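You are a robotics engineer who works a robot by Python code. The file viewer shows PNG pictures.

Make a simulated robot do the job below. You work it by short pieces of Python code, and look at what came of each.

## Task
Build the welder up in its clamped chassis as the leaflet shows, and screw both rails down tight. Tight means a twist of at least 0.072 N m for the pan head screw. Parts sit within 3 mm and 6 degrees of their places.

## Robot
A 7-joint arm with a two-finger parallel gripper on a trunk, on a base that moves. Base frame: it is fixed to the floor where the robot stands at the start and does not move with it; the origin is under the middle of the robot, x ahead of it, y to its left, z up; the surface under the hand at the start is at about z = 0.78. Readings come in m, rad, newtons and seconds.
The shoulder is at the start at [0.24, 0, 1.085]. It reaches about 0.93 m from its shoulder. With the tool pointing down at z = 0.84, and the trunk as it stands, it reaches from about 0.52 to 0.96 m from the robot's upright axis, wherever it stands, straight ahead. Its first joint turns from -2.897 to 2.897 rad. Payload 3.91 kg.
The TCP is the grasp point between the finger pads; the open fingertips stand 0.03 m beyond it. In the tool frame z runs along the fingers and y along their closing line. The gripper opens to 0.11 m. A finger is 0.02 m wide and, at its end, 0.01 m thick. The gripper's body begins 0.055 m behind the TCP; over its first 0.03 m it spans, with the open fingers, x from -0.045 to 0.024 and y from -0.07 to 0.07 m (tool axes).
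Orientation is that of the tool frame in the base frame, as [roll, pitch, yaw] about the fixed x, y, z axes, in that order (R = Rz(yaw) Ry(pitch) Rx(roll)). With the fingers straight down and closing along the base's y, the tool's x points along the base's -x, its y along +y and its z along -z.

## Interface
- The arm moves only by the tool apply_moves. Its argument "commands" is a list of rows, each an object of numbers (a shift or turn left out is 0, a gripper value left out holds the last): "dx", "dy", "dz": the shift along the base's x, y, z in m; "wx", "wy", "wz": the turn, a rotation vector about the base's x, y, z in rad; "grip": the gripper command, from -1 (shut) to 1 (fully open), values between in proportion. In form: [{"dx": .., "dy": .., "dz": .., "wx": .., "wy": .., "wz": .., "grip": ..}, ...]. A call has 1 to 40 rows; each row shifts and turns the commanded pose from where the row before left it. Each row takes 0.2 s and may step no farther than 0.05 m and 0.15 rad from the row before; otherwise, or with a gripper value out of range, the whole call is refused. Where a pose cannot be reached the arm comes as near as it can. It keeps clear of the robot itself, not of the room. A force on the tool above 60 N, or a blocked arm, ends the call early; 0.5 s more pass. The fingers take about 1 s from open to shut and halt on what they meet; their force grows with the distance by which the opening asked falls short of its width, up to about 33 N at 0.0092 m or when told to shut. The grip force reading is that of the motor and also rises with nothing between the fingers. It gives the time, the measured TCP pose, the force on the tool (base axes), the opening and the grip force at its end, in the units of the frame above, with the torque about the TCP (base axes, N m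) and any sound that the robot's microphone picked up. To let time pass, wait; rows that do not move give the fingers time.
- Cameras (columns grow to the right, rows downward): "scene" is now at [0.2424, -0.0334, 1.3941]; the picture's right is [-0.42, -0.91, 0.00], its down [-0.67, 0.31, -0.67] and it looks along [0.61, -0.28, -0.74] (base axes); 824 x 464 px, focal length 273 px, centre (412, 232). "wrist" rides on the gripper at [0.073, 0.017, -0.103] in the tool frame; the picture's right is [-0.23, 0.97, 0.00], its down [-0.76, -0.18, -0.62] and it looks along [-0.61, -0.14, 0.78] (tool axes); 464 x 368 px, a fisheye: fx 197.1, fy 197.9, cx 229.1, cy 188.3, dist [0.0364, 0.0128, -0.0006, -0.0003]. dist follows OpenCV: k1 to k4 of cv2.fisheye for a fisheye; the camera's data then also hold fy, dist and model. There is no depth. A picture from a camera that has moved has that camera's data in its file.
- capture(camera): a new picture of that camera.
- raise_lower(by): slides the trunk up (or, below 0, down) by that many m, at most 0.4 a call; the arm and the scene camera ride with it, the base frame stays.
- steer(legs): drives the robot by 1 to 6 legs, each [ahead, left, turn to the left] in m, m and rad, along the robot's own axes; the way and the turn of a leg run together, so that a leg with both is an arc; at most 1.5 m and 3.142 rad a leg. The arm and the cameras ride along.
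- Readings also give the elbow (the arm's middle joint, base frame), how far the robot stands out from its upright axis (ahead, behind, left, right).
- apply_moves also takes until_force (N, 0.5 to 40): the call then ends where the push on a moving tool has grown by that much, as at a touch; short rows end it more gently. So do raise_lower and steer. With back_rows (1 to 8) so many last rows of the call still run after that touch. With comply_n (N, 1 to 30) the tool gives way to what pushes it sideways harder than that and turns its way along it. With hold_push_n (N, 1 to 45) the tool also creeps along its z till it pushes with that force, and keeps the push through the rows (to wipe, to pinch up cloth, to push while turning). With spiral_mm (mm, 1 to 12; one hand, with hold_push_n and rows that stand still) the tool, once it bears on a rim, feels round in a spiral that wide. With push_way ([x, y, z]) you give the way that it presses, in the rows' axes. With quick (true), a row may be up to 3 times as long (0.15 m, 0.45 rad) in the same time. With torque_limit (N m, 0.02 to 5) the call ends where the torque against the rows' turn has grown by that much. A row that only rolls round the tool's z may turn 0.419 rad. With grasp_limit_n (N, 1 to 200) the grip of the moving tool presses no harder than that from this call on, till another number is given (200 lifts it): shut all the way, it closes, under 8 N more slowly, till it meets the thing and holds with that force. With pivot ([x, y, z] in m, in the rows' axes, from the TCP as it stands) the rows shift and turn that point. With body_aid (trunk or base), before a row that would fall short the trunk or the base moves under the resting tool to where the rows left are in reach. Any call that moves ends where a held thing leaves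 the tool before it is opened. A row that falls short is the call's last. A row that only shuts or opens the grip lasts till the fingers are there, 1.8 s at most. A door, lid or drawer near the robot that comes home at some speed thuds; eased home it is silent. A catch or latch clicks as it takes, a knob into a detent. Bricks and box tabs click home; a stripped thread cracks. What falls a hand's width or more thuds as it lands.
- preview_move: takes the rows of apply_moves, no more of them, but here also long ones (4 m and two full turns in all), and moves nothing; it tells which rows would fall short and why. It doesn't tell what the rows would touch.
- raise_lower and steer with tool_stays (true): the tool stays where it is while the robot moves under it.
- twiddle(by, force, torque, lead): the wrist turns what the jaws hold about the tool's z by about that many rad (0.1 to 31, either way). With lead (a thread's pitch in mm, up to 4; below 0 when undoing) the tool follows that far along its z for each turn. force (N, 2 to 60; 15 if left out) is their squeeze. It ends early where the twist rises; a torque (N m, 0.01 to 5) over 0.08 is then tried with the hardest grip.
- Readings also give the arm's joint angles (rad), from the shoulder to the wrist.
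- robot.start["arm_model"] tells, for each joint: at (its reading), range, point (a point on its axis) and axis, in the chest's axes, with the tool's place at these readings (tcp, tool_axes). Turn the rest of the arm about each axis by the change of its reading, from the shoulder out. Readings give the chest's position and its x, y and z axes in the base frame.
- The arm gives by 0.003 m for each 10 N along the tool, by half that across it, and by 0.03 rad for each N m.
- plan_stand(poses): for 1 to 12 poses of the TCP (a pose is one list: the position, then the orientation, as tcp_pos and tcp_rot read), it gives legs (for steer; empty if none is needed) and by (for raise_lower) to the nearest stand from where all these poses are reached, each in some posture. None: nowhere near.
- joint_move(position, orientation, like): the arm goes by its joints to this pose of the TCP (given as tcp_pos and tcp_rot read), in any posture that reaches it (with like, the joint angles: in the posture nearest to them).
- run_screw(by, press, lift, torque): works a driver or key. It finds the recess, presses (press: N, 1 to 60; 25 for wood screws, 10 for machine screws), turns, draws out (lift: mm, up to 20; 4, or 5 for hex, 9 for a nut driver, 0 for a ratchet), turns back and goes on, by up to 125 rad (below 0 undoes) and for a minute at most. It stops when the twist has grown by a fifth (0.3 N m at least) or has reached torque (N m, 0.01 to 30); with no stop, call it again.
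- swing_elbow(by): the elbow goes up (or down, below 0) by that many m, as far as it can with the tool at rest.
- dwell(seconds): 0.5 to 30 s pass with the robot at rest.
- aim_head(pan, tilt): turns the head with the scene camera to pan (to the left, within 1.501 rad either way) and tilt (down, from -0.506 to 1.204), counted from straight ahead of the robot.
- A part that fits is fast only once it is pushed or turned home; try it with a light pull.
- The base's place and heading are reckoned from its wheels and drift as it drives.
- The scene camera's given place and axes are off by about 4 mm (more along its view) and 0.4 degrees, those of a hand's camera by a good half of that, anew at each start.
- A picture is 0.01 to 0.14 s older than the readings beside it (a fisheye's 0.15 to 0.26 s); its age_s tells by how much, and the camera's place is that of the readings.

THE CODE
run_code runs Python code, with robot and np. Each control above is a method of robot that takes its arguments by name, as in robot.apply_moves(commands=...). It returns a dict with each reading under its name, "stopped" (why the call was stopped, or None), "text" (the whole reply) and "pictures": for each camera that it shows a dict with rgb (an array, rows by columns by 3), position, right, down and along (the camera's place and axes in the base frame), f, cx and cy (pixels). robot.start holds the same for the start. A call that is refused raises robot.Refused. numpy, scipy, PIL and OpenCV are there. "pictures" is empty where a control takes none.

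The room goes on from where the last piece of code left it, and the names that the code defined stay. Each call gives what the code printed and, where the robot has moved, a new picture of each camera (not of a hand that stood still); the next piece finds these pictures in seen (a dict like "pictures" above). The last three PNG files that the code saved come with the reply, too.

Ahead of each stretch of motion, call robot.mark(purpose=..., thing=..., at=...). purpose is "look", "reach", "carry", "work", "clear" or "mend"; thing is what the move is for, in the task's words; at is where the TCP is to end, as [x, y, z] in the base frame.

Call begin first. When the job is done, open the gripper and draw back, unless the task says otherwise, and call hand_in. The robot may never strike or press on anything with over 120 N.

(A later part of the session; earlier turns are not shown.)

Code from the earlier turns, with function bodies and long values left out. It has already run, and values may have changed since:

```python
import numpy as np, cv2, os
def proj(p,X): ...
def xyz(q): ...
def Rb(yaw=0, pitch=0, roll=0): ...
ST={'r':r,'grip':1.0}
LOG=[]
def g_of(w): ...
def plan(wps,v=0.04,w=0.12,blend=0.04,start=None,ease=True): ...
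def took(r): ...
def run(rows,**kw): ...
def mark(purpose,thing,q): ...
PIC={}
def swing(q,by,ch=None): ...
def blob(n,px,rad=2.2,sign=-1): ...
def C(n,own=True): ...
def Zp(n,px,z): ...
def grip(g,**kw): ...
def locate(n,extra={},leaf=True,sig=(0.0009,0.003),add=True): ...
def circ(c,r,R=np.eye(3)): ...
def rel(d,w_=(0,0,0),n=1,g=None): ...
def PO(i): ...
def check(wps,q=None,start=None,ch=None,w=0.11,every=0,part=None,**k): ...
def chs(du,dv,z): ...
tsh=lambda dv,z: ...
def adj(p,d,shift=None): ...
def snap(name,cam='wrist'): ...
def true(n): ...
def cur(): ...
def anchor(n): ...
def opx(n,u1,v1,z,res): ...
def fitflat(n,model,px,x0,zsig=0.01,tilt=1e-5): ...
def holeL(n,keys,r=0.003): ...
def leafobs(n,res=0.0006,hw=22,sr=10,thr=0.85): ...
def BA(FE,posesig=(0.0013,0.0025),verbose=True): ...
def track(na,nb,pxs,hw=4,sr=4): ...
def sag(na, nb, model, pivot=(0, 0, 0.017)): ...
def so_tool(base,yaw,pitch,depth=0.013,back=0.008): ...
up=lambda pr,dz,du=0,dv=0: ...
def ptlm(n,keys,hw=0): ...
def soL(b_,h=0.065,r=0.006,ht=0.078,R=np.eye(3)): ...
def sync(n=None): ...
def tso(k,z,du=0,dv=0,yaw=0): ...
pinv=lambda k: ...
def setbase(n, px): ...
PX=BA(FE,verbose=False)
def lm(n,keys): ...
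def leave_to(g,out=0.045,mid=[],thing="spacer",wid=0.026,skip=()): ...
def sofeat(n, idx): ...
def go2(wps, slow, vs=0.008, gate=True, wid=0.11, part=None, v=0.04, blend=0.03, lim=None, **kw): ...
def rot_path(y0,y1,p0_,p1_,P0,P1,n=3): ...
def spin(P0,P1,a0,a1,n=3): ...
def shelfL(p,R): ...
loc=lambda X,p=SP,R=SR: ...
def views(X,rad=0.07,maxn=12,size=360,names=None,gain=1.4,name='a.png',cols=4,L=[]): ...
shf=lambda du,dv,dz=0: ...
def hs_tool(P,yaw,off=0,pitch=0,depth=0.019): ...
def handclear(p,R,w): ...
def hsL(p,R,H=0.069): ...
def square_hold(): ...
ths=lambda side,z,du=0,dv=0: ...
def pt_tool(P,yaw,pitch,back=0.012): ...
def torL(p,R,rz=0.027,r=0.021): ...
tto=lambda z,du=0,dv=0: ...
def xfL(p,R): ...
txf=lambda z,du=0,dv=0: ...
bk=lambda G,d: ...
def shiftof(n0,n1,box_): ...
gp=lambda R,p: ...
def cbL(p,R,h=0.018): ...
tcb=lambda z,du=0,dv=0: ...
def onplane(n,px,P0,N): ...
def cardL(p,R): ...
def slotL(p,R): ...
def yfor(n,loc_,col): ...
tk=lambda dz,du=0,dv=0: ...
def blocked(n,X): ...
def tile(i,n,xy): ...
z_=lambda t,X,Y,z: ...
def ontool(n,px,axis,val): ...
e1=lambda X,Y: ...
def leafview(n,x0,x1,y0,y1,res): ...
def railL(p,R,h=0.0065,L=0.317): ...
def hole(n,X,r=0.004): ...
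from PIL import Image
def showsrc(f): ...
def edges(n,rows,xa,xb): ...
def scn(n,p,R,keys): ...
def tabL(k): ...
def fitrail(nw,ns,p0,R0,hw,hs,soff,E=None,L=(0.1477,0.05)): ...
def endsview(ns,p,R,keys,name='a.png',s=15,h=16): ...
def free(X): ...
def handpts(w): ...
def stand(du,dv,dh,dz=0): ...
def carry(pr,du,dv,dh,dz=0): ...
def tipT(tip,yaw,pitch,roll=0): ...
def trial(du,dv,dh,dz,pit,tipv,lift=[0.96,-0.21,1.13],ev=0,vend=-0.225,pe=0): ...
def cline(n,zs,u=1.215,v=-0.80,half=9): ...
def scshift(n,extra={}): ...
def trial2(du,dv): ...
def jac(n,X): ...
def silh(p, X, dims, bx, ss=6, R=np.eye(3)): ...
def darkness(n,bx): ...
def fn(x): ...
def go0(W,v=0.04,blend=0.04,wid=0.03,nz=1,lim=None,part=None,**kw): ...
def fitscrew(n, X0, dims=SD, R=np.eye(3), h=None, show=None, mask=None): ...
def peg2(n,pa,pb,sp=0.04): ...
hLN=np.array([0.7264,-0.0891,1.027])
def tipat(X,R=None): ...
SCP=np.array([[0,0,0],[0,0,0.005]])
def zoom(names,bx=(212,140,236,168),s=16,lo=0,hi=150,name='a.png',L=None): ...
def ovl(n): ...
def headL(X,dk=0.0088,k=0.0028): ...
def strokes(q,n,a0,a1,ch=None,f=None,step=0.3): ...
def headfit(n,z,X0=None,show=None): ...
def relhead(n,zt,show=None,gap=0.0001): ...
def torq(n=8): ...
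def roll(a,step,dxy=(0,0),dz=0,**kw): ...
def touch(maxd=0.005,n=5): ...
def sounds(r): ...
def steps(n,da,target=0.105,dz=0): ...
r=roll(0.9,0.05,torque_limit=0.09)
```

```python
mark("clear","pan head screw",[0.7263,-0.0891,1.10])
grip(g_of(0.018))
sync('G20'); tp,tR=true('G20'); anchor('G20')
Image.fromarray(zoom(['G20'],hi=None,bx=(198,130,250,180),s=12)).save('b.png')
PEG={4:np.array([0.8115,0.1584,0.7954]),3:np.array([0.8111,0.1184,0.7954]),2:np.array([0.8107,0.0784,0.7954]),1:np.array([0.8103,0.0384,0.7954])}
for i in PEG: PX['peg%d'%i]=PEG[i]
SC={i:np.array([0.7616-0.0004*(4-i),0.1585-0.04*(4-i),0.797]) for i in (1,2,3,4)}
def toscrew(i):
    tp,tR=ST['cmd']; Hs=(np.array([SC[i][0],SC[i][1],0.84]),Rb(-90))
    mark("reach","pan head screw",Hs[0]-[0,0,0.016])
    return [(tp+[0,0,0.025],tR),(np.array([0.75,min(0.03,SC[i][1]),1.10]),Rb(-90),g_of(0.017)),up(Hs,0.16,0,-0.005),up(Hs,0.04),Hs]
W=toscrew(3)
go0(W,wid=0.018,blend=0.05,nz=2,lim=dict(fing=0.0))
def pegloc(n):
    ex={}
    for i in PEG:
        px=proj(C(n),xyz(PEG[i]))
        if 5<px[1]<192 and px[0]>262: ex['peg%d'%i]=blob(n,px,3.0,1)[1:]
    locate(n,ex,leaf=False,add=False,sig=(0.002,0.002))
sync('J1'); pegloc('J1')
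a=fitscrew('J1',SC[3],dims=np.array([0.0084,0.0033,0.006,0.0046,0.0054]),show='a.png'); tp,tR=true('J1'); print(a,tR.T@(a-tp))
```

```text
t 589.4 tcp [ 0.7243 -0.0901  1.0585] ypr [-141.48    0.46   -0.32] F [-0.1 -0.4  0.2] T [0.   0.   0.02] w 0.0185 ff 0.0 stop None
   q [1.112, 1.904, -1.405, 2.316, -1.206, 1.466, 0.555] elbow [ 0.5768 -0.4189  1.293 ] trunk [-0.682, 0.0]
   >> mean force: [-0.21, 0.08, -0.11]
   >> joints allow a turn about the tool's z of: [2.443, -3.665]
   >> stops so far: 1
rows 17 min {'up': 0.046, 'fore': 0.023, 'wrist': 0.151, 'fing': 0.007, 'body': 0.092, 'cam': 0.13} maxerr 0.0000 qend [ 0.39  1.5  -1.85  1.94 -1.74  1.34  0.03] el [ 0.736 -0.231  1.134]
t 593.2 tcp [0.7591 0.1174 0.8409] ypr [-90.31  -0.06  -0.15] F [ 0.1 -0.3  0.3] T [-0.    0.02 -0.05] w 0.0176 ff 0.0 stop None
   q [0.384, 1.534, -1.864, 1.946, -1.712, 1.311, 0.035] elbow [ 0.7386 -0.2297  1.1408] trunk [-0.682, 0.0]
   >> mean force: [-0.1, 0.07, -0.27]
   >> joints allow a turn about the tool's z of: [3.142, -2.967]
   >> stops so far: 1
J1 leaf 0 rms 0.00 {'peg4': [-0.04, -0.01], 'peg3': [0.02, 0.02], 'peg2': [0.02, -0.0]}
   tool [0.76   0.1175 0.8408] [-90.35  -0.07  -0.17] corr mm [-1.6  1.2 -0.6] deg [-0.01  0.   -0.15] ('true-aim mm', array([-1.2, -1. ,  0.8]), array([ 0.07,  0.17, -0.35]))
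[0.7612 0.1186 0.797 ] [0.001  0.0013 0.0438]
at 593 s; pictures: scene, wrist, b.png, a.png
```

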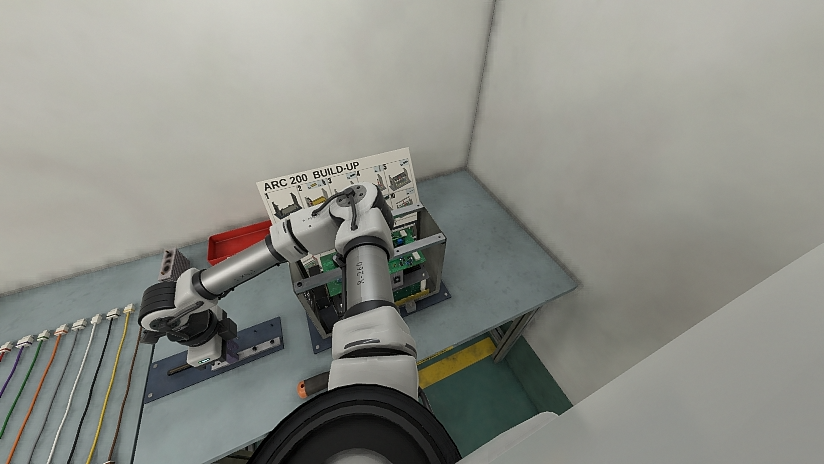

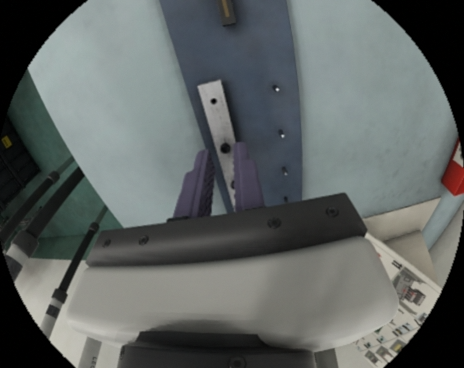

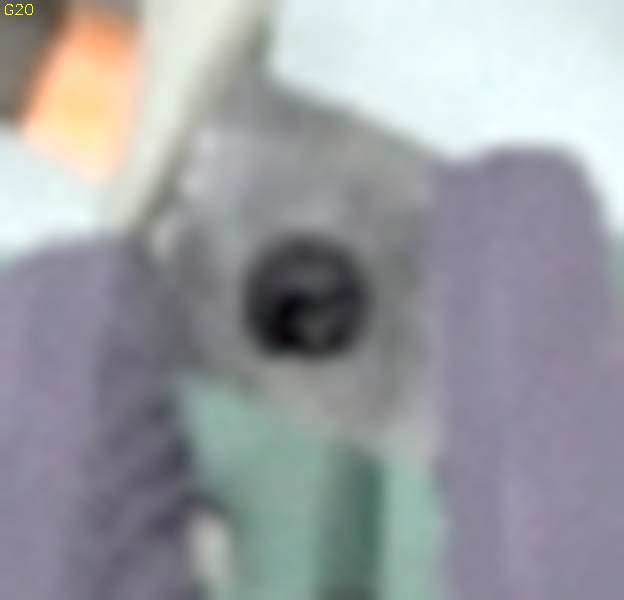

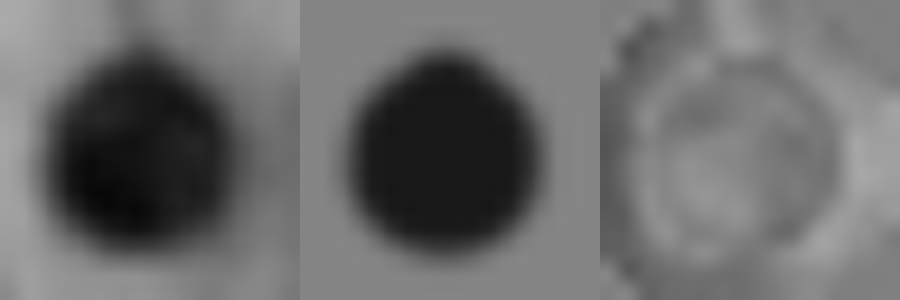

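```python
anchor('J1')
G=(np.array([a[0],a[1],0.8245]),Rb(-90))
check([G],w=0.017)
q=swing(ST['r']['joint angles'],0.05); check([G],q=q,w=0.017)
```

```text
rows 3 min {'up': 0.046, 'fore': 0.016, 'wrist': 0.15, 'fing': 0.016, 'body': 0.101, 'cam': 0.139} maxerr 0.0001 qend [ 0.37  1.51 -1.89  1.93 -1.74  1.29  0.04] el [ 0.739 -0.227  1.134]
rows 3 min {'up': 0.097, 'fore': 0.046, 'wrist': 0.15, 'fing': 0.016, 'body': 0.101, 'cam': 0.139} maxerr 0.0001 qend [ 0.31  1.66 -2.    1.93 -1.64  1.13  0.06] el [ 0.745 -0.208  1.185]
at 593 s; pictures: none, as the robot has not moved
```

```python
c_=ST['cmd']; took(robot.swing_elbow(by=0.04)); ST['cmd']=c_
DS=np.array([0.0084,0.0033,0.006,0.0046,0.0054])
def down_to_head(a,n):
    G=(np.array([a[0],a[1],0.8245]),Rb(-90))
    rows,path=plan([up(G,0.006),G],0.005,0.05,0.003,start=ST['cmd'],ease=False); run(rows+[dict(dx=0.0)]*2); ST['cmd']=path[-1]
    sync(n); pegloc(n); tp,tR=true(n); rel_=tR.T@(a-tp); print('head in tool',rel_); return rel_
h=down_to_head(a,'J2')
```

```text
t 593.9 tcp [0.7591 0.1173 0.8408] ypr [-90.2   -0.    -0.09] F [0.8 0.3 0.4] T [ 0.02 -0.01  0.01] w 0.0176 ff 0.0 stop None
   q [0.351, 1.621, -1.937, 1.943, -1.656, 1.21, 0.047] elbow [ 0.7427 -0.2248  1.1794] trunk [-0.682, 0.0]
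   >> stops so far: 1
t 595.2 tcp [0.7623 0.119  0.8221] ypr [-89.86  -0.    -0.21] F [ 0.2  0.1 -0.3] T [ 0.   -0.02 -0.03] w 0.0176 ff 0.0 stop None
   q [0.339, 1.595, -1.963, 1.915, -1.681, 1.192, 0.031] elbow [ 0.7458 -0.219   1.1658] trunk [-0.682, 0.0]
   >> mean force: [0.38, -0.27, -0.23]
   >> joints allow a turn about the tool's z of: [2.967, -2.967]
   >> stops so far: 1
J2 leaf 0 rms 0.00 {'peg4': [-0.07, -0.01], 'peg3': [0.02, 0.06], 'peg2': [0.08, -0.04]}
   tool [0.7625 0.1184 0.8242] [-89.78   0.    -0.13] corr mm [-0.5  1.1 -0.7] deg [-0.01 -0.01 -0.13] ('true-aim mm', array([ 1.3, -0.2, -0.3]), array([-0.  ,  0.13,  0.22]))
head in tool [ 0.0002 -0.0012  0.0272]
at 595 s; pictures: scene, wrist
```

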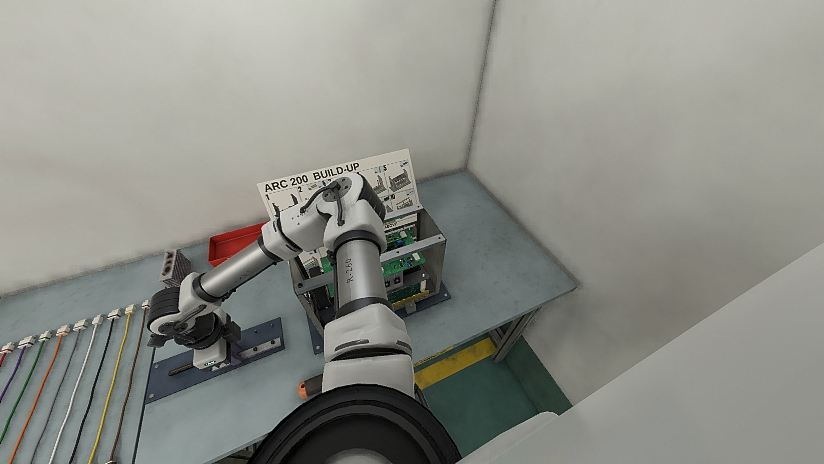

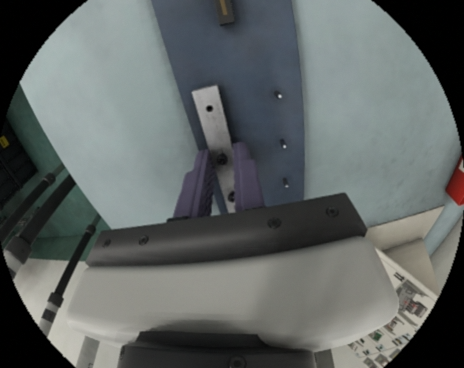

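```python
def grab(n,h):
    d=np.array([h[1],h[0],0])*0.85
    run(rel(d)+[dict(grip=-1.0)],grasp_limit_n=200)
    sync(n); pegloc(n); anchor(n); tp,tR=true(n); hh=tR.T@(a-tp); print('head in tool',hh); return np.array([hh[0],0,hh[2]+0.010])
TIP=grab('J3',h); ST['held']=(TIP,np.diag([1.,-1,-1]))
HOLE={'LN':hLN,'RN':np.array([0.7238,-0.3843,1.0268]),'LF':np.array([0.8366,-0.0902,1.027]),'RF':np.array([0.834,-0.385,1.0268])}
def tohole(k,n):
    tp,tR=ST['cmd']; X=HOLE[k]; Hh=tipat(X+[0,0,0.011]); mark("carry","pan head screw",tipat(X-[0,0,0.006])[0])
    r1,p1=plan([(tp+[0,0,0.012],tR)],0.006,0.05,0.002,start=ST['cmd'],ease=False)
    W=[(np.array([tp[0],tp[1]-0.005,1.0]),Rb(-90)),(np.array([0.7*tp[0]+0.3*X[0],min(tp[1]-0.02,0.02),1.108]),Rb(-90)),up(Hh,0.022,0,0.015),Hh]
    import io,contextlib
    bf=io.StringIO()
    with contextlib.redirect_stdout(bf): check(W,start=p1[-1],w=0.009,part=SCP,blend=0.05)
    s=bf.getvalue(); print(s.strip()); mins=eval(s[s.index('{'):s.index('}')+1])
    assert mins['fore']>0.015 and mins['part']>0.005 and mins['body']>0.02 and mins['up']>0.02
    r2,p2=plan(W,0.04,0.12,0.05,start=p1[-1]); r=run(r1+r2+[dict(dx=0.0)]*2); ST['cmd']=p2[-1]
    sync(n); snap(n+'s','scene')
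    try: locate(n,add=False)
    except Exception as e: print(e)
    tp,tR=true(n); print('tip',tp+tR@TIP)
    L=lambda n:[(circ(tp+tR@TIP,0.002),(0,255,0)),(circ(X,0.0026),(255,0,0))]
    bx=(202,126,246,168)
    Image.fromarray(np.hstack([zoom([n],hi=None,bx=bx),zoom([n],hi=None,bx=bx,L=L)])).save('a.png')
tohole('RN','J4')
```

```text
t 596.1 tcp [0.7609 0.1196 0.8232] ypr [-89.63  -0.     0.32] F [ 0.4  0.1 -0.1] T [ 0.03  0.02 -0.01] w 0.0074 ff 32.9 stop None
   q [0.335, 1.599, -1.965, 1.922, -1.689, 1.194, 0.045] elbow [ 0.7395 -0.2142  1.168 ] trunk [-0.682, 0.0]
   >> joints allow a turn about the tool's z of: [2.967, -2.967]
   >> stops so far: 1
J3 leaf 0 rms 0.00 {'peg4': [-0.0, -0.03], 'peg3': [-0.08, 0.05], 'peg2': [0.1, -0.02]}
   tool [0.7614 0.1191 0.8244] [-89.77   0.22   0.27] corr mm [-1.   1.9 -0.7] deg [-0.01 -0.   -0.14] ('true-aim mm', array([ 0.3,  0.6, -0.1]), array([-0.22, -0.27,  0.23]))
head in tool [-0.0005 -0.0004  0.0274]
rows 20 min {'up': 0.094, 'fore': 0.055, 'wrist': 0.154, 'fing': 0.017, 'body': 0.102, 'cam': 0.14, 'part': 0.01} maxerr 0.0000 qend [ 1.71  1.73 -1.36  2.06 -1.33  1.68 -1.17] el [ 0.382 -0.491  1.232]
t 601.1 tcp [ 0.7209 -0.3847  1.0746] ypr [-89.86  -0.23  -0.09] F [-0.3  0.8  0.1] T [-0.02 -0.03  0.02] w 0.0074 ff 33.6 stop None
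   q [1.71, 1.703, -1.342, 2.054, -1.342, 1.709, -1.183] elbow [ 0.3827 -0.4917  1.2231] trunk [-0.682, 0.0]
   >> mean force: [0.03, -0.32, -0.2]
   >> joints allow a turn about the tool's z of: [2.269, -1.745]
   >> stops so far: 1
J4 leaf 9 rms 0.07 {}
   tool [ 0.7213 -0.3856  1.0756] [-90.11   0.1   -0.24] corr mm [-3.4  0.6 -0.5] deg [-0.18  0.05 -0.33] ('true-aim mm', array([-2.5, -1.7,  0.4]), array([-0.1 ,  0.24, -0.11]))
tip [ 0.7211 -0.3861  1.0382]
at 601 s; pictures: scene, wrist, a.png
```

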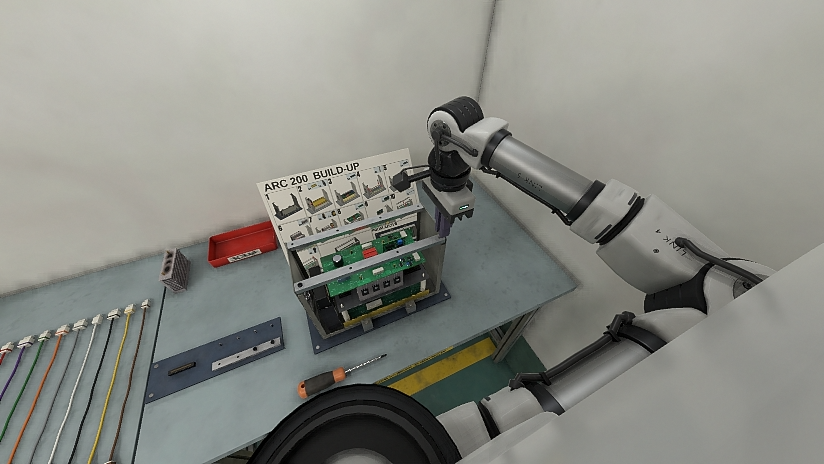

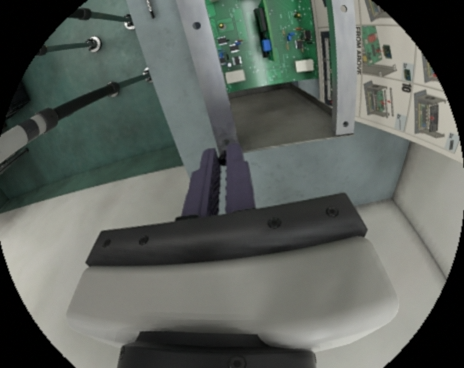

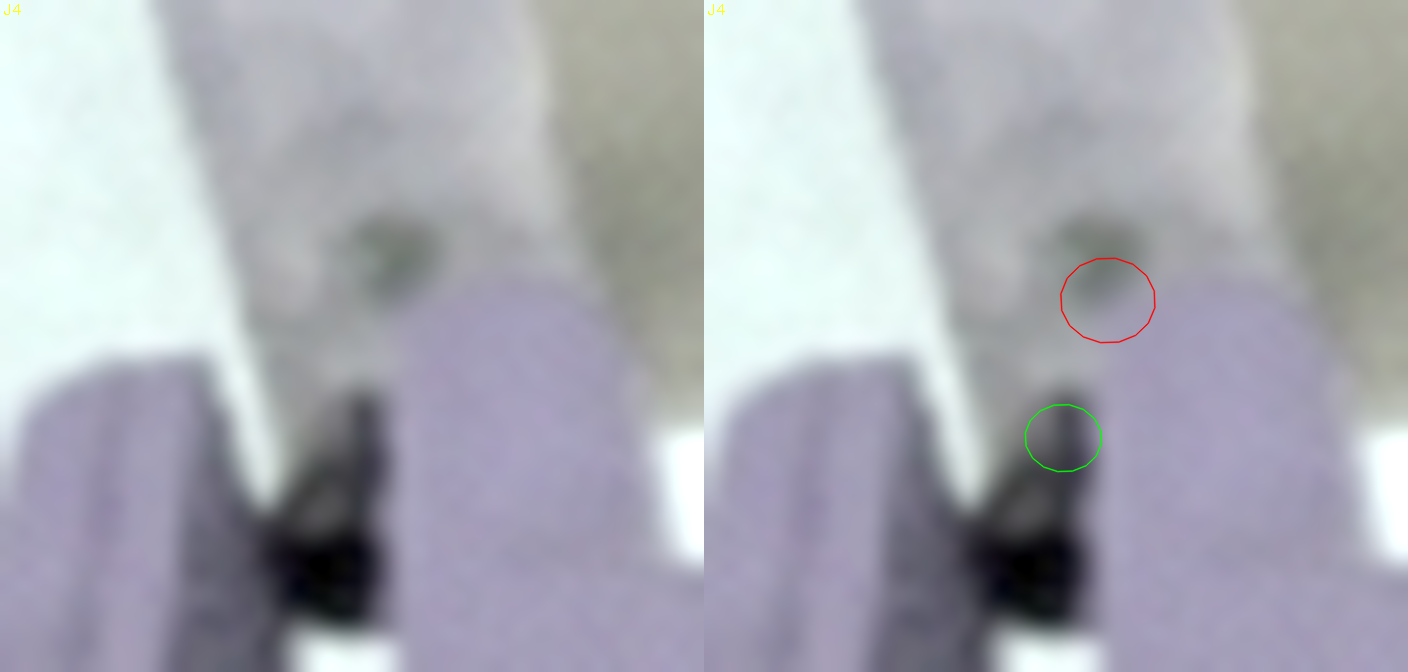

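```python
from scipy.optimize import brentq
def zfrom(n,a,b,sp): return brentq(lambda z:np.linalg.norm(Zp(n,a,z)-Zp(n,b,z))-sp,1.0,1.045)
hE=(226.1,141.5); hI=blob('J4',(196.5,26),5,-1)[1:]; fE=blob('J4',(346,124),3,-1)[1:]; fI=(343.3,8.5)
print(hI,fE, zfrom('J4',hE,hI,0.0975), zfrom('J4',fE,fI,0.0975), zfrom('J4',hE,fE,0.1102))
for px in (hE,hI,fE,fI): print(Zp('J4',px,1.027))
Image.fromarray(np.hstack([zoom(['J4'],hi=None,bx=(186,14,210,38)),zoom(['J4'],hi=None,bx=(334,112,358,136)),zoom(['J4'],hi=None,bx=(331,0,355,24))])).save('a.png')
Image.fromarray(zoom(['G5','J4'],hi=None,bx=(212,140,236,168),s=20)).save('b.png')
for n in ['G5','J4']:
    g=cv2.cvtColor(PIC[n]['rgb'],cv2.COLOR_RGB2GRAY); print(n); print(g[146:168,217:229])
```

```text
(np.float64(196.80774246632888), np.float64(25.09365369598603)) (np.float64(345.1201263303335), np.float64(123.39749755416757)) 1.0249376909272851 1.0246996977800205 1.0257869935795718
[ 0.7239 -0.3815  1.027 ]
[ 0.7258 -0.2852  1.027 ]
[ 0.8332 -0.3834  1.027 ]
[ 0.8346 -0.2874  1.027 ]
G5
[[116 118 119 110  98  86  75  74  81  85  85  80]
 [116 117 117 111  97  84  76  78  88  93  88  82]
 [112 109 110 106 102 100  96  98 104 102  91  82]
 [106 105 104 100  89  79  65  64  81  93  90  81]
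 [101 104 102  89  72  58  39  28  47  72  86  81]
 [100 103 100  80  60  55  36  17  30  63  85  82]
 [ 97 102  98  75  50  48  36  22  31  61  86  84]
 [ 93  97  90  63  41  36  31  24  28  58  83  83]
 [ 85  83  62  38  28  28  26  23  29  56  80  83]
 [ 71  64  39  28  28  29  25  20  28  54  80  82]
 [ 49  40  30  29  29  26  20  20  34  62  82  83]
 [ 28  22  23  25  24  22  14  17  39  67  85  83]
 [ 23  14  12  15  15  14   8  10  34  64  85  82]
 [ 22  11  10  10  11  13   8   5  23  56  83  83]
 [ 24  12  13  11   6   9   8   7  17  50  77  81]
 [ 28  18  15  10   4   3   8   7  19  50  75  81]
 [ 31  23  20  15   5   4   4   9  29  59  79  81]
 [ 33  30  31  31  24  13  11  21  46  72  82  82]
 [ 36  34  38  50  54  47  47  53  72  84  87  81]
 [ 36  27  35  63  85  87  87  92  97  94  86  82]
 [ 31  25  32  61  89  96  98  99  99  94  84  81]
 [ 31  28  33  59  86  98  98  99 101  92  83  79]]
J4
[[ 79  66  65  65  66  67  67  70  70  69  69  68]
 [ 92  73  67  67  67  69  71  71  73  72  70  68]
 [100  75  64  65  68  73  75  75  75  75  72  69]
 [110  79  65  64  66  72  73  69  70  71  70  69]
 [113  86  67  64  63  63  57  49  53  63  70  70]
 [112  93  72  64  61  53  45  30  38  57  69  71]
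 [108  98  77  64  55  48  41  26  33  56  72  71]
 [105 105  81  60  50  41  35  25  30  54  72  71]
 [ 94 107  83  57  39  31  27  20  24  48  70  72]
 [ 84 105  79  45  27  21  20  17  23  48  70  71]
 [ 65  92  63  32  20  23  20  17  28  52  70  71]
 [ 42  60  40  21  24  27  23  18  36  58  72  71]
 [ 29  27  20  19  26  25  18  17  37  60  72  72]
 [ 26  17  11  12  14  11   6  10  29  55  71  71]
 [ 27  14   6   3   2   1   1   2  19  48  70  72]
 [ 26  16   7   3   0   0   2   3  17  46  68  70]
 [ 29  22  10   1   1   1   2   4  20  47  68  71]
 [ 30  26  12   5   3   3   6   8  28  51  67  70]
 [ 31  30  20  21  19  10   8  14  33  52  66  69]
 [ 34  28  29  49  58  54  47  49  57  62  68  69]
 [ 34  26  37  69  99 108 101 101 103  91  73  69]
 [ 33  28  38  74 110 128 125 123 120 100  75  67]]
at 601 s; pictures: a.png, b.png
```

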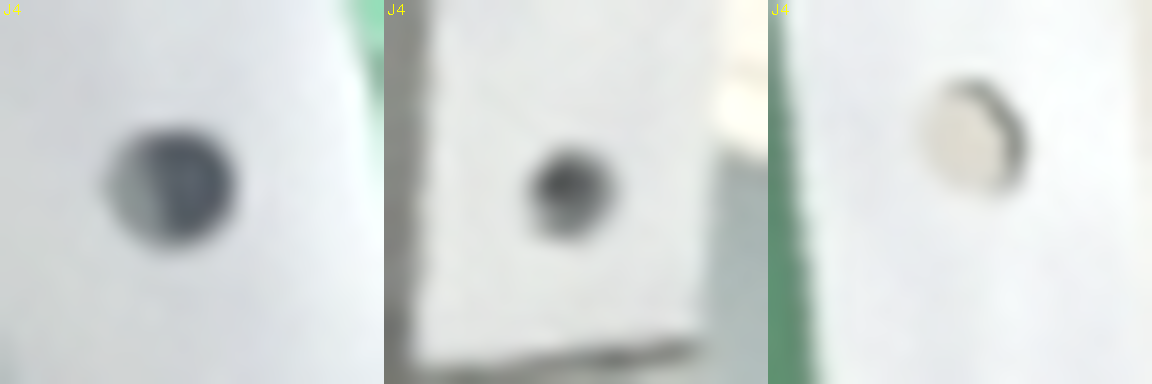

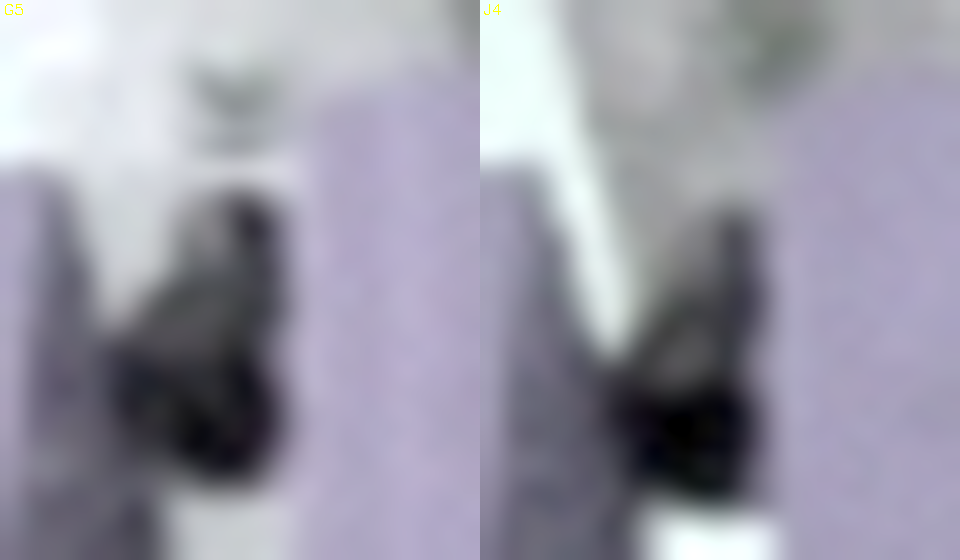

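```python
tipPx=(223.1,152.05); TIP=ontool('J4',tipPx,2,0.0374); print(TIP)
zr=1.0257; hI=(196.2,25.25); fE=(345.2,123.75); fI=(343.25,8.1)
print(zfrom('J4',hE,hI,0.0975), zfrom('J4',fE,fI,0.0975))
for k,px in dict(nE=hE,nI=hI,fE=fE,fI=fI).items(): PX[k]=Zp('J4',px,zr); print(k,PX[k])
tp,tR=true('J4'); d=PX['nE']+[0,0,0.0045]-(tp+tR@TIP); print(d)
d[:2]*=0.75
run(rel(d,n=3)+[dict(dx=0.0)]*2); ST['cmd']=None
sync('J5')
def railloc(n,keys=('nI','fE')):
    ex={}
    for k in keys:
        px=proj(C(n),xyz(PX[k])); ex[k]=np.array(blob(n,px,5 if k=='nI' else 3,-1)[1:])+BO[k]
    locate(n,ex,add=False,leaf=False,sig=(0.002,0.0012))
BO={'nI':np.array(hI)-blob('J4',hI,5,-1)[1:],'fE':np.array(fE)-blob('J4',fE,3,-1)[1:]}
railloc('J5'); tp,tR=true('J5'); print('tip-hole',tp+tR@TIP-PX['nE'])
L=lambda n:[(circ(tp+tR@TIP,0.002),(0,255,0)),(circ(PX['nE'],0.0026),(255,0,0))]
Image.fromarray(np.hstack([zoom(['J5'],hi=None,bx=(202,126,246,168)),zoom(['J5'],hi=None,bx=(202,126,246,168),L=L)])).save('a.png')
```

```text
[ 0.0005 -0.0005  0.0374]
1.0249522112561396 1.0257901206107076
nE [ 0.7237 -0.382   1.0257]
nI [ 0.7253 -0.285   1.0257]
fE [ 0.8341 -0.3844  1.0257]
fI [ 0.8354 -0.2869  1.0257]
[ 0.0031  0.0031 -0.008 ]
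t 602.2 tcp [ 0.7227 -0.381   1.0668] ypr [-89.86  -0.29  -0.09] F [-0.3  0.9 -0.2] T [ 0.02  0.01 -0.04] w 0.0074 ff 32.7 stop None
   q [1.698, 1.696, -1.36, 2.059, -1.356, 1.696, -1.171] elbow [ 0.3891 -0.4946  1.2219] trunk [-0.682, 0.0]
   >> mean force: [0.11, -0.28, -0.2]
   >> joints allow a turn about the tool's z of: [2.443, -1.745]
   >> stops so far: 1
J5 leaf 0 rms 0.00 {'nI': [0.08, -0.15], 'fE': [-0.15, 0.16]}
   tool [ 0.7249 -0.3815  1.0664] [-89.97  -0.07   0.04] corr mm [-1.1  1.7 -1.6] deg [-0.   -0.   -0.19] 
tip-hole [0.0007 0.0011 0.0033]
at 602 s; pictures: scene, wrist, a.png
```

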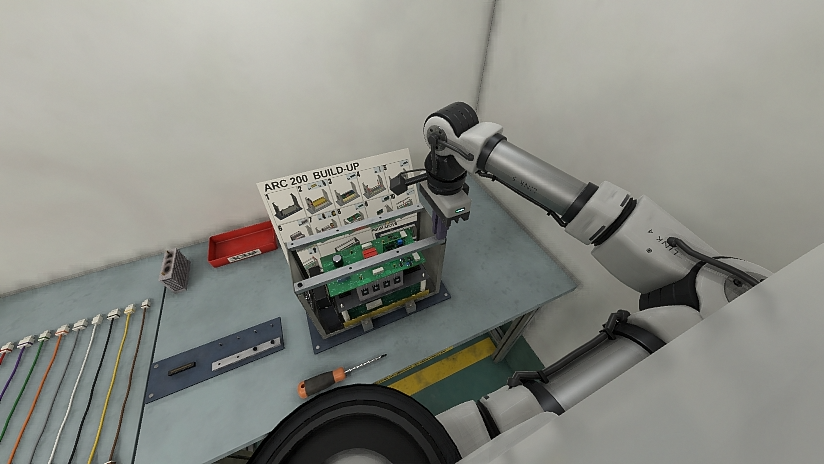

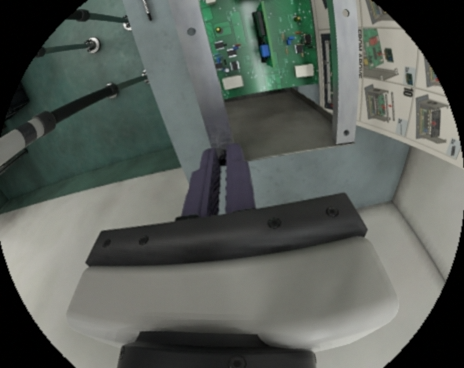

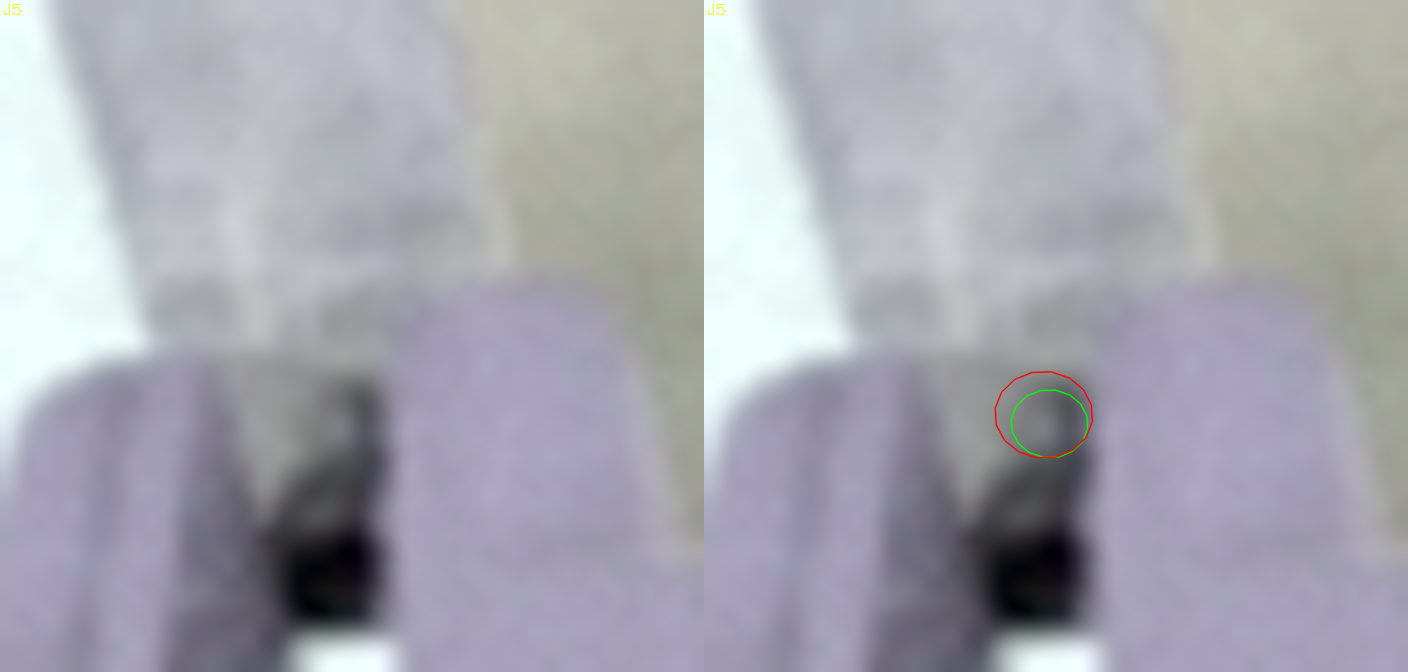

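```python
r=run(rel([-0.0006,-0.0012,0])+rel([0,0,-0.0125],n=10),until_force=2.5); ST['cmd']=None
sync('J6'); railloc('J6'); tp,tR=true('J6'); print('tip-hole',tp+tR@TIP-PX['nE'])
Image.fromarray(np.hstack([zoom(['J6'],hi=None,bx=(202,126,246,168)),zoom(['J6'],hi=None,bx=(202,126,246,168),L=L)])).save('a.png')
```

```text
t 604.4 tcp [ 0.7243 -0.3809  1.06  ] ypr [-89.86  -0.29  -0.09] F [-0.9  0.2 -0.4] T [-0.01  0.05  0.  ] w 0.0074 ff 33.0 stop stopped in row 9: the force on the tool changed by as much as was asked; the commanded pose now lies on the row's line, as far along as the tool got
   q [1.7, 1.688, -1.374, 2.061, -1.37, 1.689, -1.175] elbow [ 0.385  -0.4935  1.2165] trunk [-0.683, -0.001]
   >> joints allow a turn about the tool's z of: [2.793, -1.745]
   >> stops so far: 1
   >> stopped in row 9: the force on the tool changed by as much as was asked; the commanded pose now lies on the row's line, as far along as the tool got
J6 leaf 0 rms 0.00 {'nI': [0.1, -0.25], 'fE': [-0.27, 0.56]}
   tool [ 0.7251 -0.3828  1.0596] [-89.94  -0.14  -0.17] corr mm [-1.7  0.5 -1.3] deg [-0.   -0.   -0.21] 
tip-hole [ 0.0007 -0.0002 -0.0035]
at 604 s; pictures: scene, wrist, a.png
```

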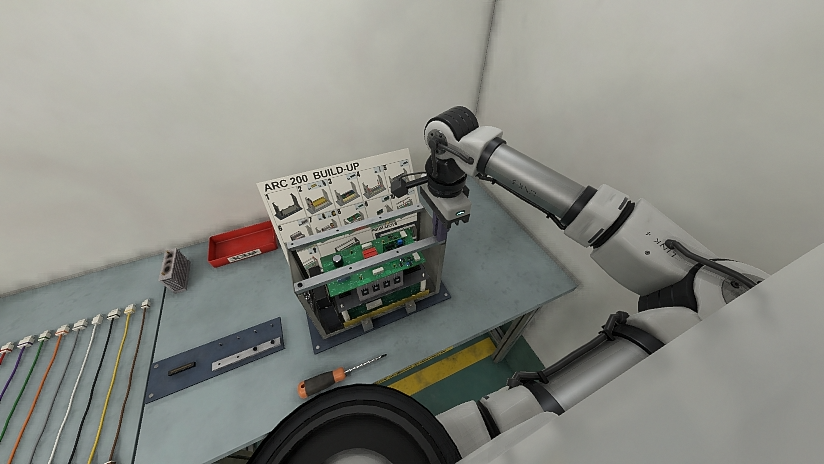

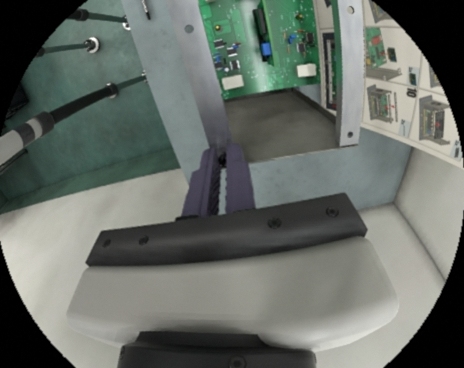

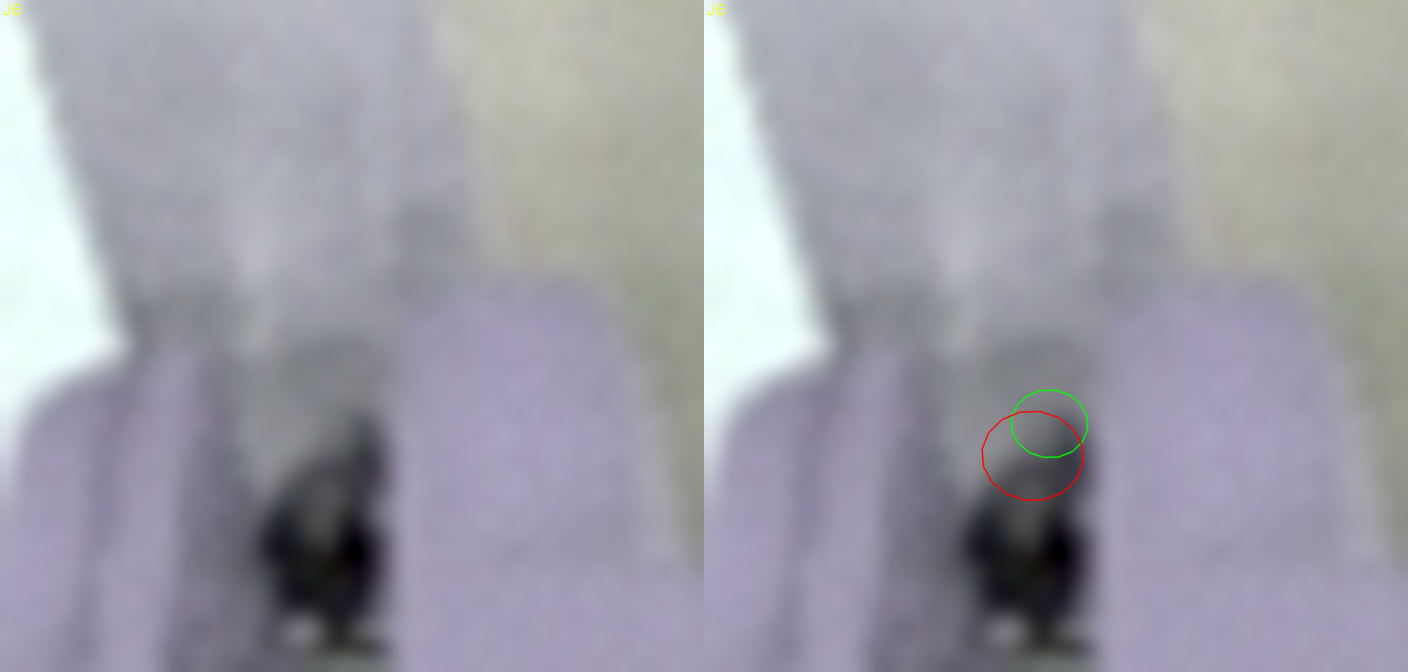

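```python
mark("work","pan head screw",[0.7243,-0.383,1.058])
def stroke(a,step=0.25,dz=0,dxy=(0,0),**kw):
    s=np.sign(a); a=abs(a); seq=[]; 
    head=[x for x in (0.07,0.15,0.25) if x<step]; rest=a-2*sum(head)
    if rest<0: head=[]; rest=a
    n=int(np.ceil(rest/step)); seq=head+[rest/n]*n+head[::-1]
    rows=[dict(wz=-s*x,dz=dz*x/a,dx=float(dxy[0])*x/a,dy=float(dxy[1])*x/a) for x in seq]
    q7=ST['r']['joint angles'][6]; r=robot.apply_moves(commands=rows,**kw); ST['r']=r; ST['cmd']=None; LOG.append({k:v for k,v in r.items() if k!='pictures'})
    print('   rolled %.2f'%(r['joint angles'][6]-q7),'t',r['time'],'z %.4f'%cur()[0][2],'F',r['contact_force'],'Tz',r['wrist_torque'][2],'w',r['grip_width'],'el %.3f'%r['elbow'][2],'allow',r.get("joints allow a turn about the tool's z of"),sounds(r),r['stopped']); return r
r=stroke(2.5,0.2,dz=-0.0016,torque_limit=0.045)
sync('J7'); 
Image.fromarray(zoom(['J6','J7'],hi=None,bx=(202,126,246,168))).save('a.png')
```

```text
rolled 2.47 t 607.9 z 1.0585 F [-2.4, -0.7, -0.2] Tz 0.0 w 0.0074 el 1.276 allow [0.873, -4.363] [] None
at 608 s; pictures: scene, wrist, a.png
```

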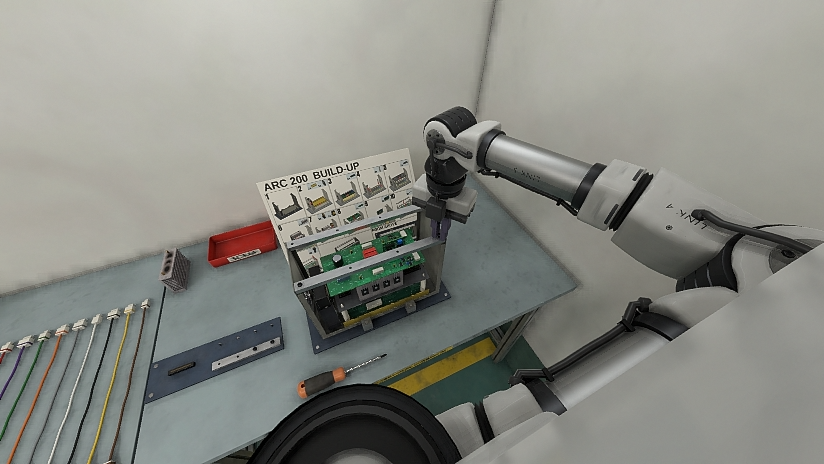

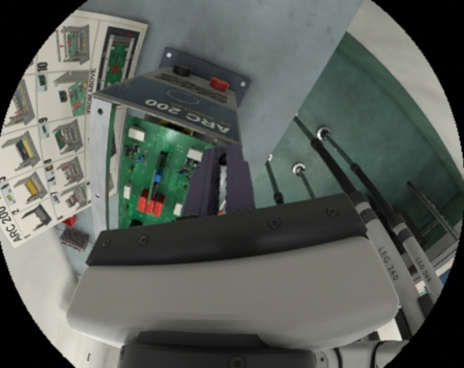

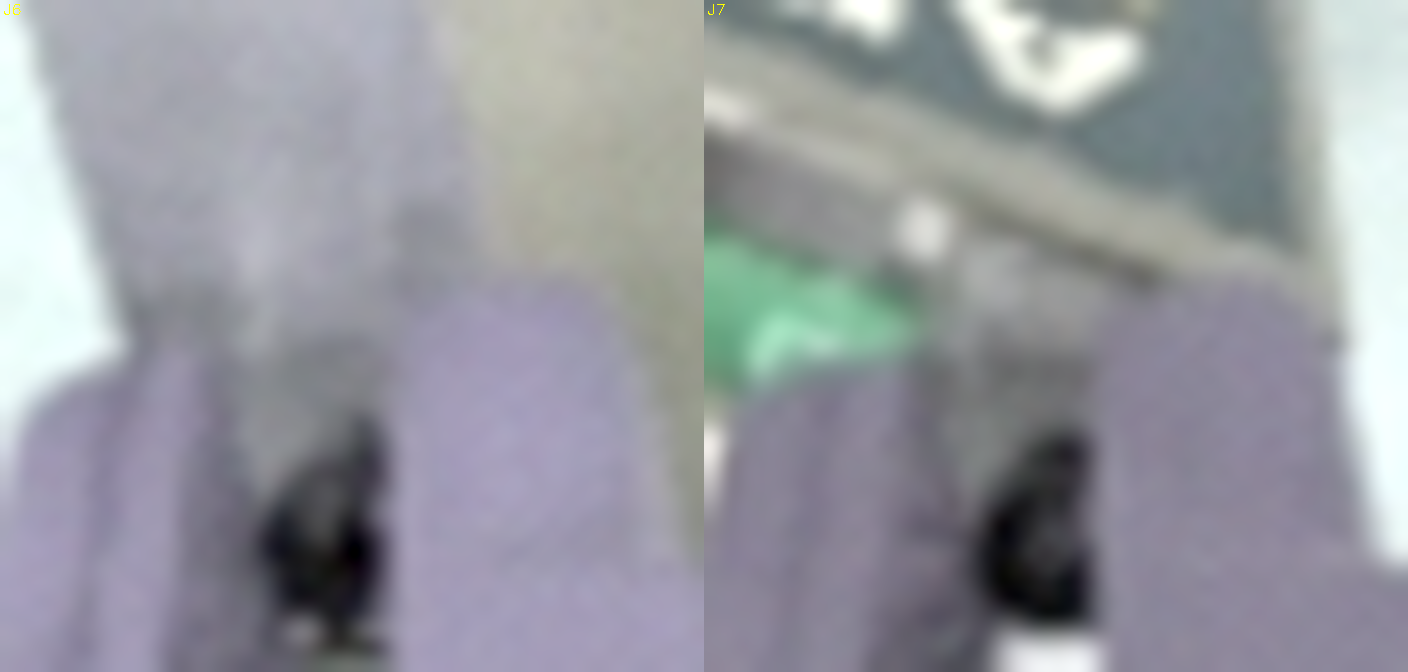

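```python
def allow(): return ST['r']["joints allow a turn about the tool's z of"]
def qgrip(g,**kw):
    r=robot.apply_moves(commands=[dict(grip=float(g))],**kw); ST['r']=r; ST['grip']=g; return r
def rundown(maxn=9,first_touch=True,span=5.3):
    tot=0
    for i in range(maxn):
        F=np.array(ST['r']['contact_force']); dxy=np.clip(F[:2],-6,6)*0.00012 if ST['r']['grip_width']<0.01 else np.zeros(2)
        dxy[np.abs(F[:2])<1.2]=0
        qgrip(g_of(0.016))
        back=min(-allow()[1]-0.2,span); stroke(-back,0.4,dxy=dxy)
        if i==0 and first_touch:
            r=robot.apply_moves(commands=rel([0,0,-0.004],n=4)+[dict(dx=0.0)],until_force=2.5); ST['r']=r; print('   touch z %.4f'%cur()[0][2],r['stopped'] is not None)
            if not r['stopped']: return 'no touch'
        r=qgrip(-1,grasp_limit_n=200)
        if not 0.006<r['grip_width']<0.0095: return 'bad grip %s'%r['grip_width']
        fw=min(allow()[0]-0.2,span); q7=r['joint angles'][6]
        r=stroke(fw,0.25,torque_limit=0.08); tot+=r['joint angles'][6]-q7; print('stroke',i,'total %.1f'%tot)
        if r['stopped']: return r['stopped']
        if np.linalg.norm(r['contact_force'])>9 or r['elbow'][2]<1.15: return 'force or elbow'
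    return 'not yet'
print(rundown(3))
sync('J8')
Image.fromarray(zoom(['J7','J8'],hi=None,bx=(202,126,246,168))).save('a.png')
```

```text
rolled -4.11 t 612.8 z 1.0601 F [0.9, -0.2, -0.4] Tz -0.02 w 0.0158 el 1.207 allow [3.316, -0.175] [] None
   touch z 1.0571 True
   rolled 1.59 t 617.4 z 1.0580 F [-2.3, 3.7, 0.0] Tz -0.01 w 0.0085 el 1.246 allow [1.745, -1.745] [] stopped in row 10: the torque grew by the amount asked; the commanded pose is now the measured one
stroke 0 total 1.6
stopped in row 10: the torque grew by the amount asked; the commanded pose is now the measured one
at 617 s; pictures: scene, wrist, a.png
```

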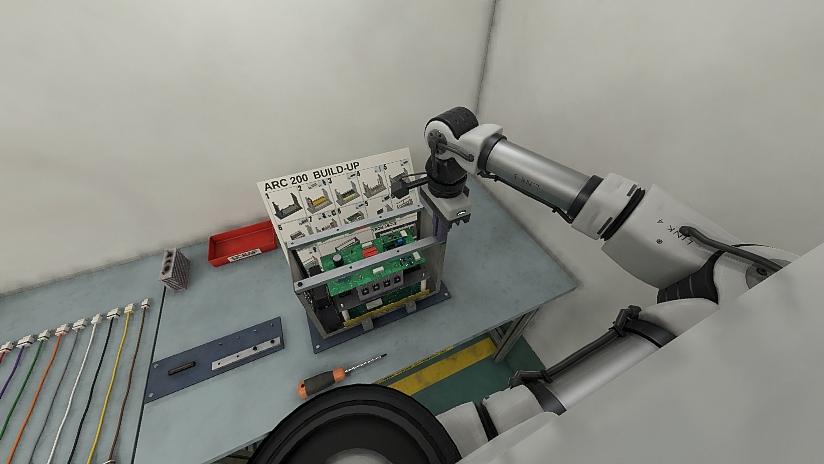

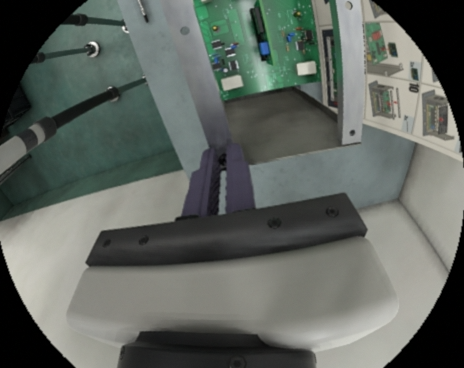

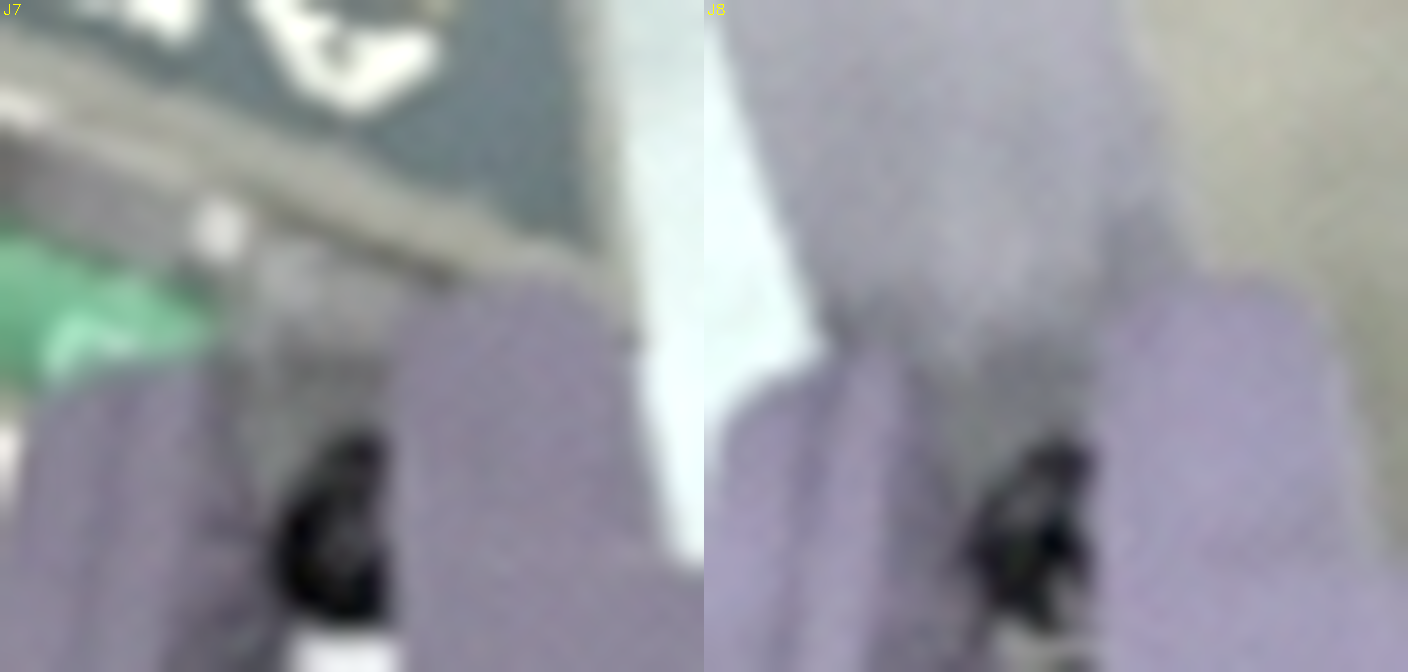

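```python
for a_ in (2.4,3.2,3.9):
    n=int(a_/0.25)+1; print(a_,robot.preview_move(commands=[dict(wz=-a_/n)]*n)['text'])
print(ST['r']['joint angles'])
```

```text
2.4 every row is in reach
3.2 every row is in reach
3.9 every row is in reach
[1.717, 1.775, -1.426, 2.061, -1.314, 1.6, -1.232]
at 617 s; pictures: scene, wrist
```

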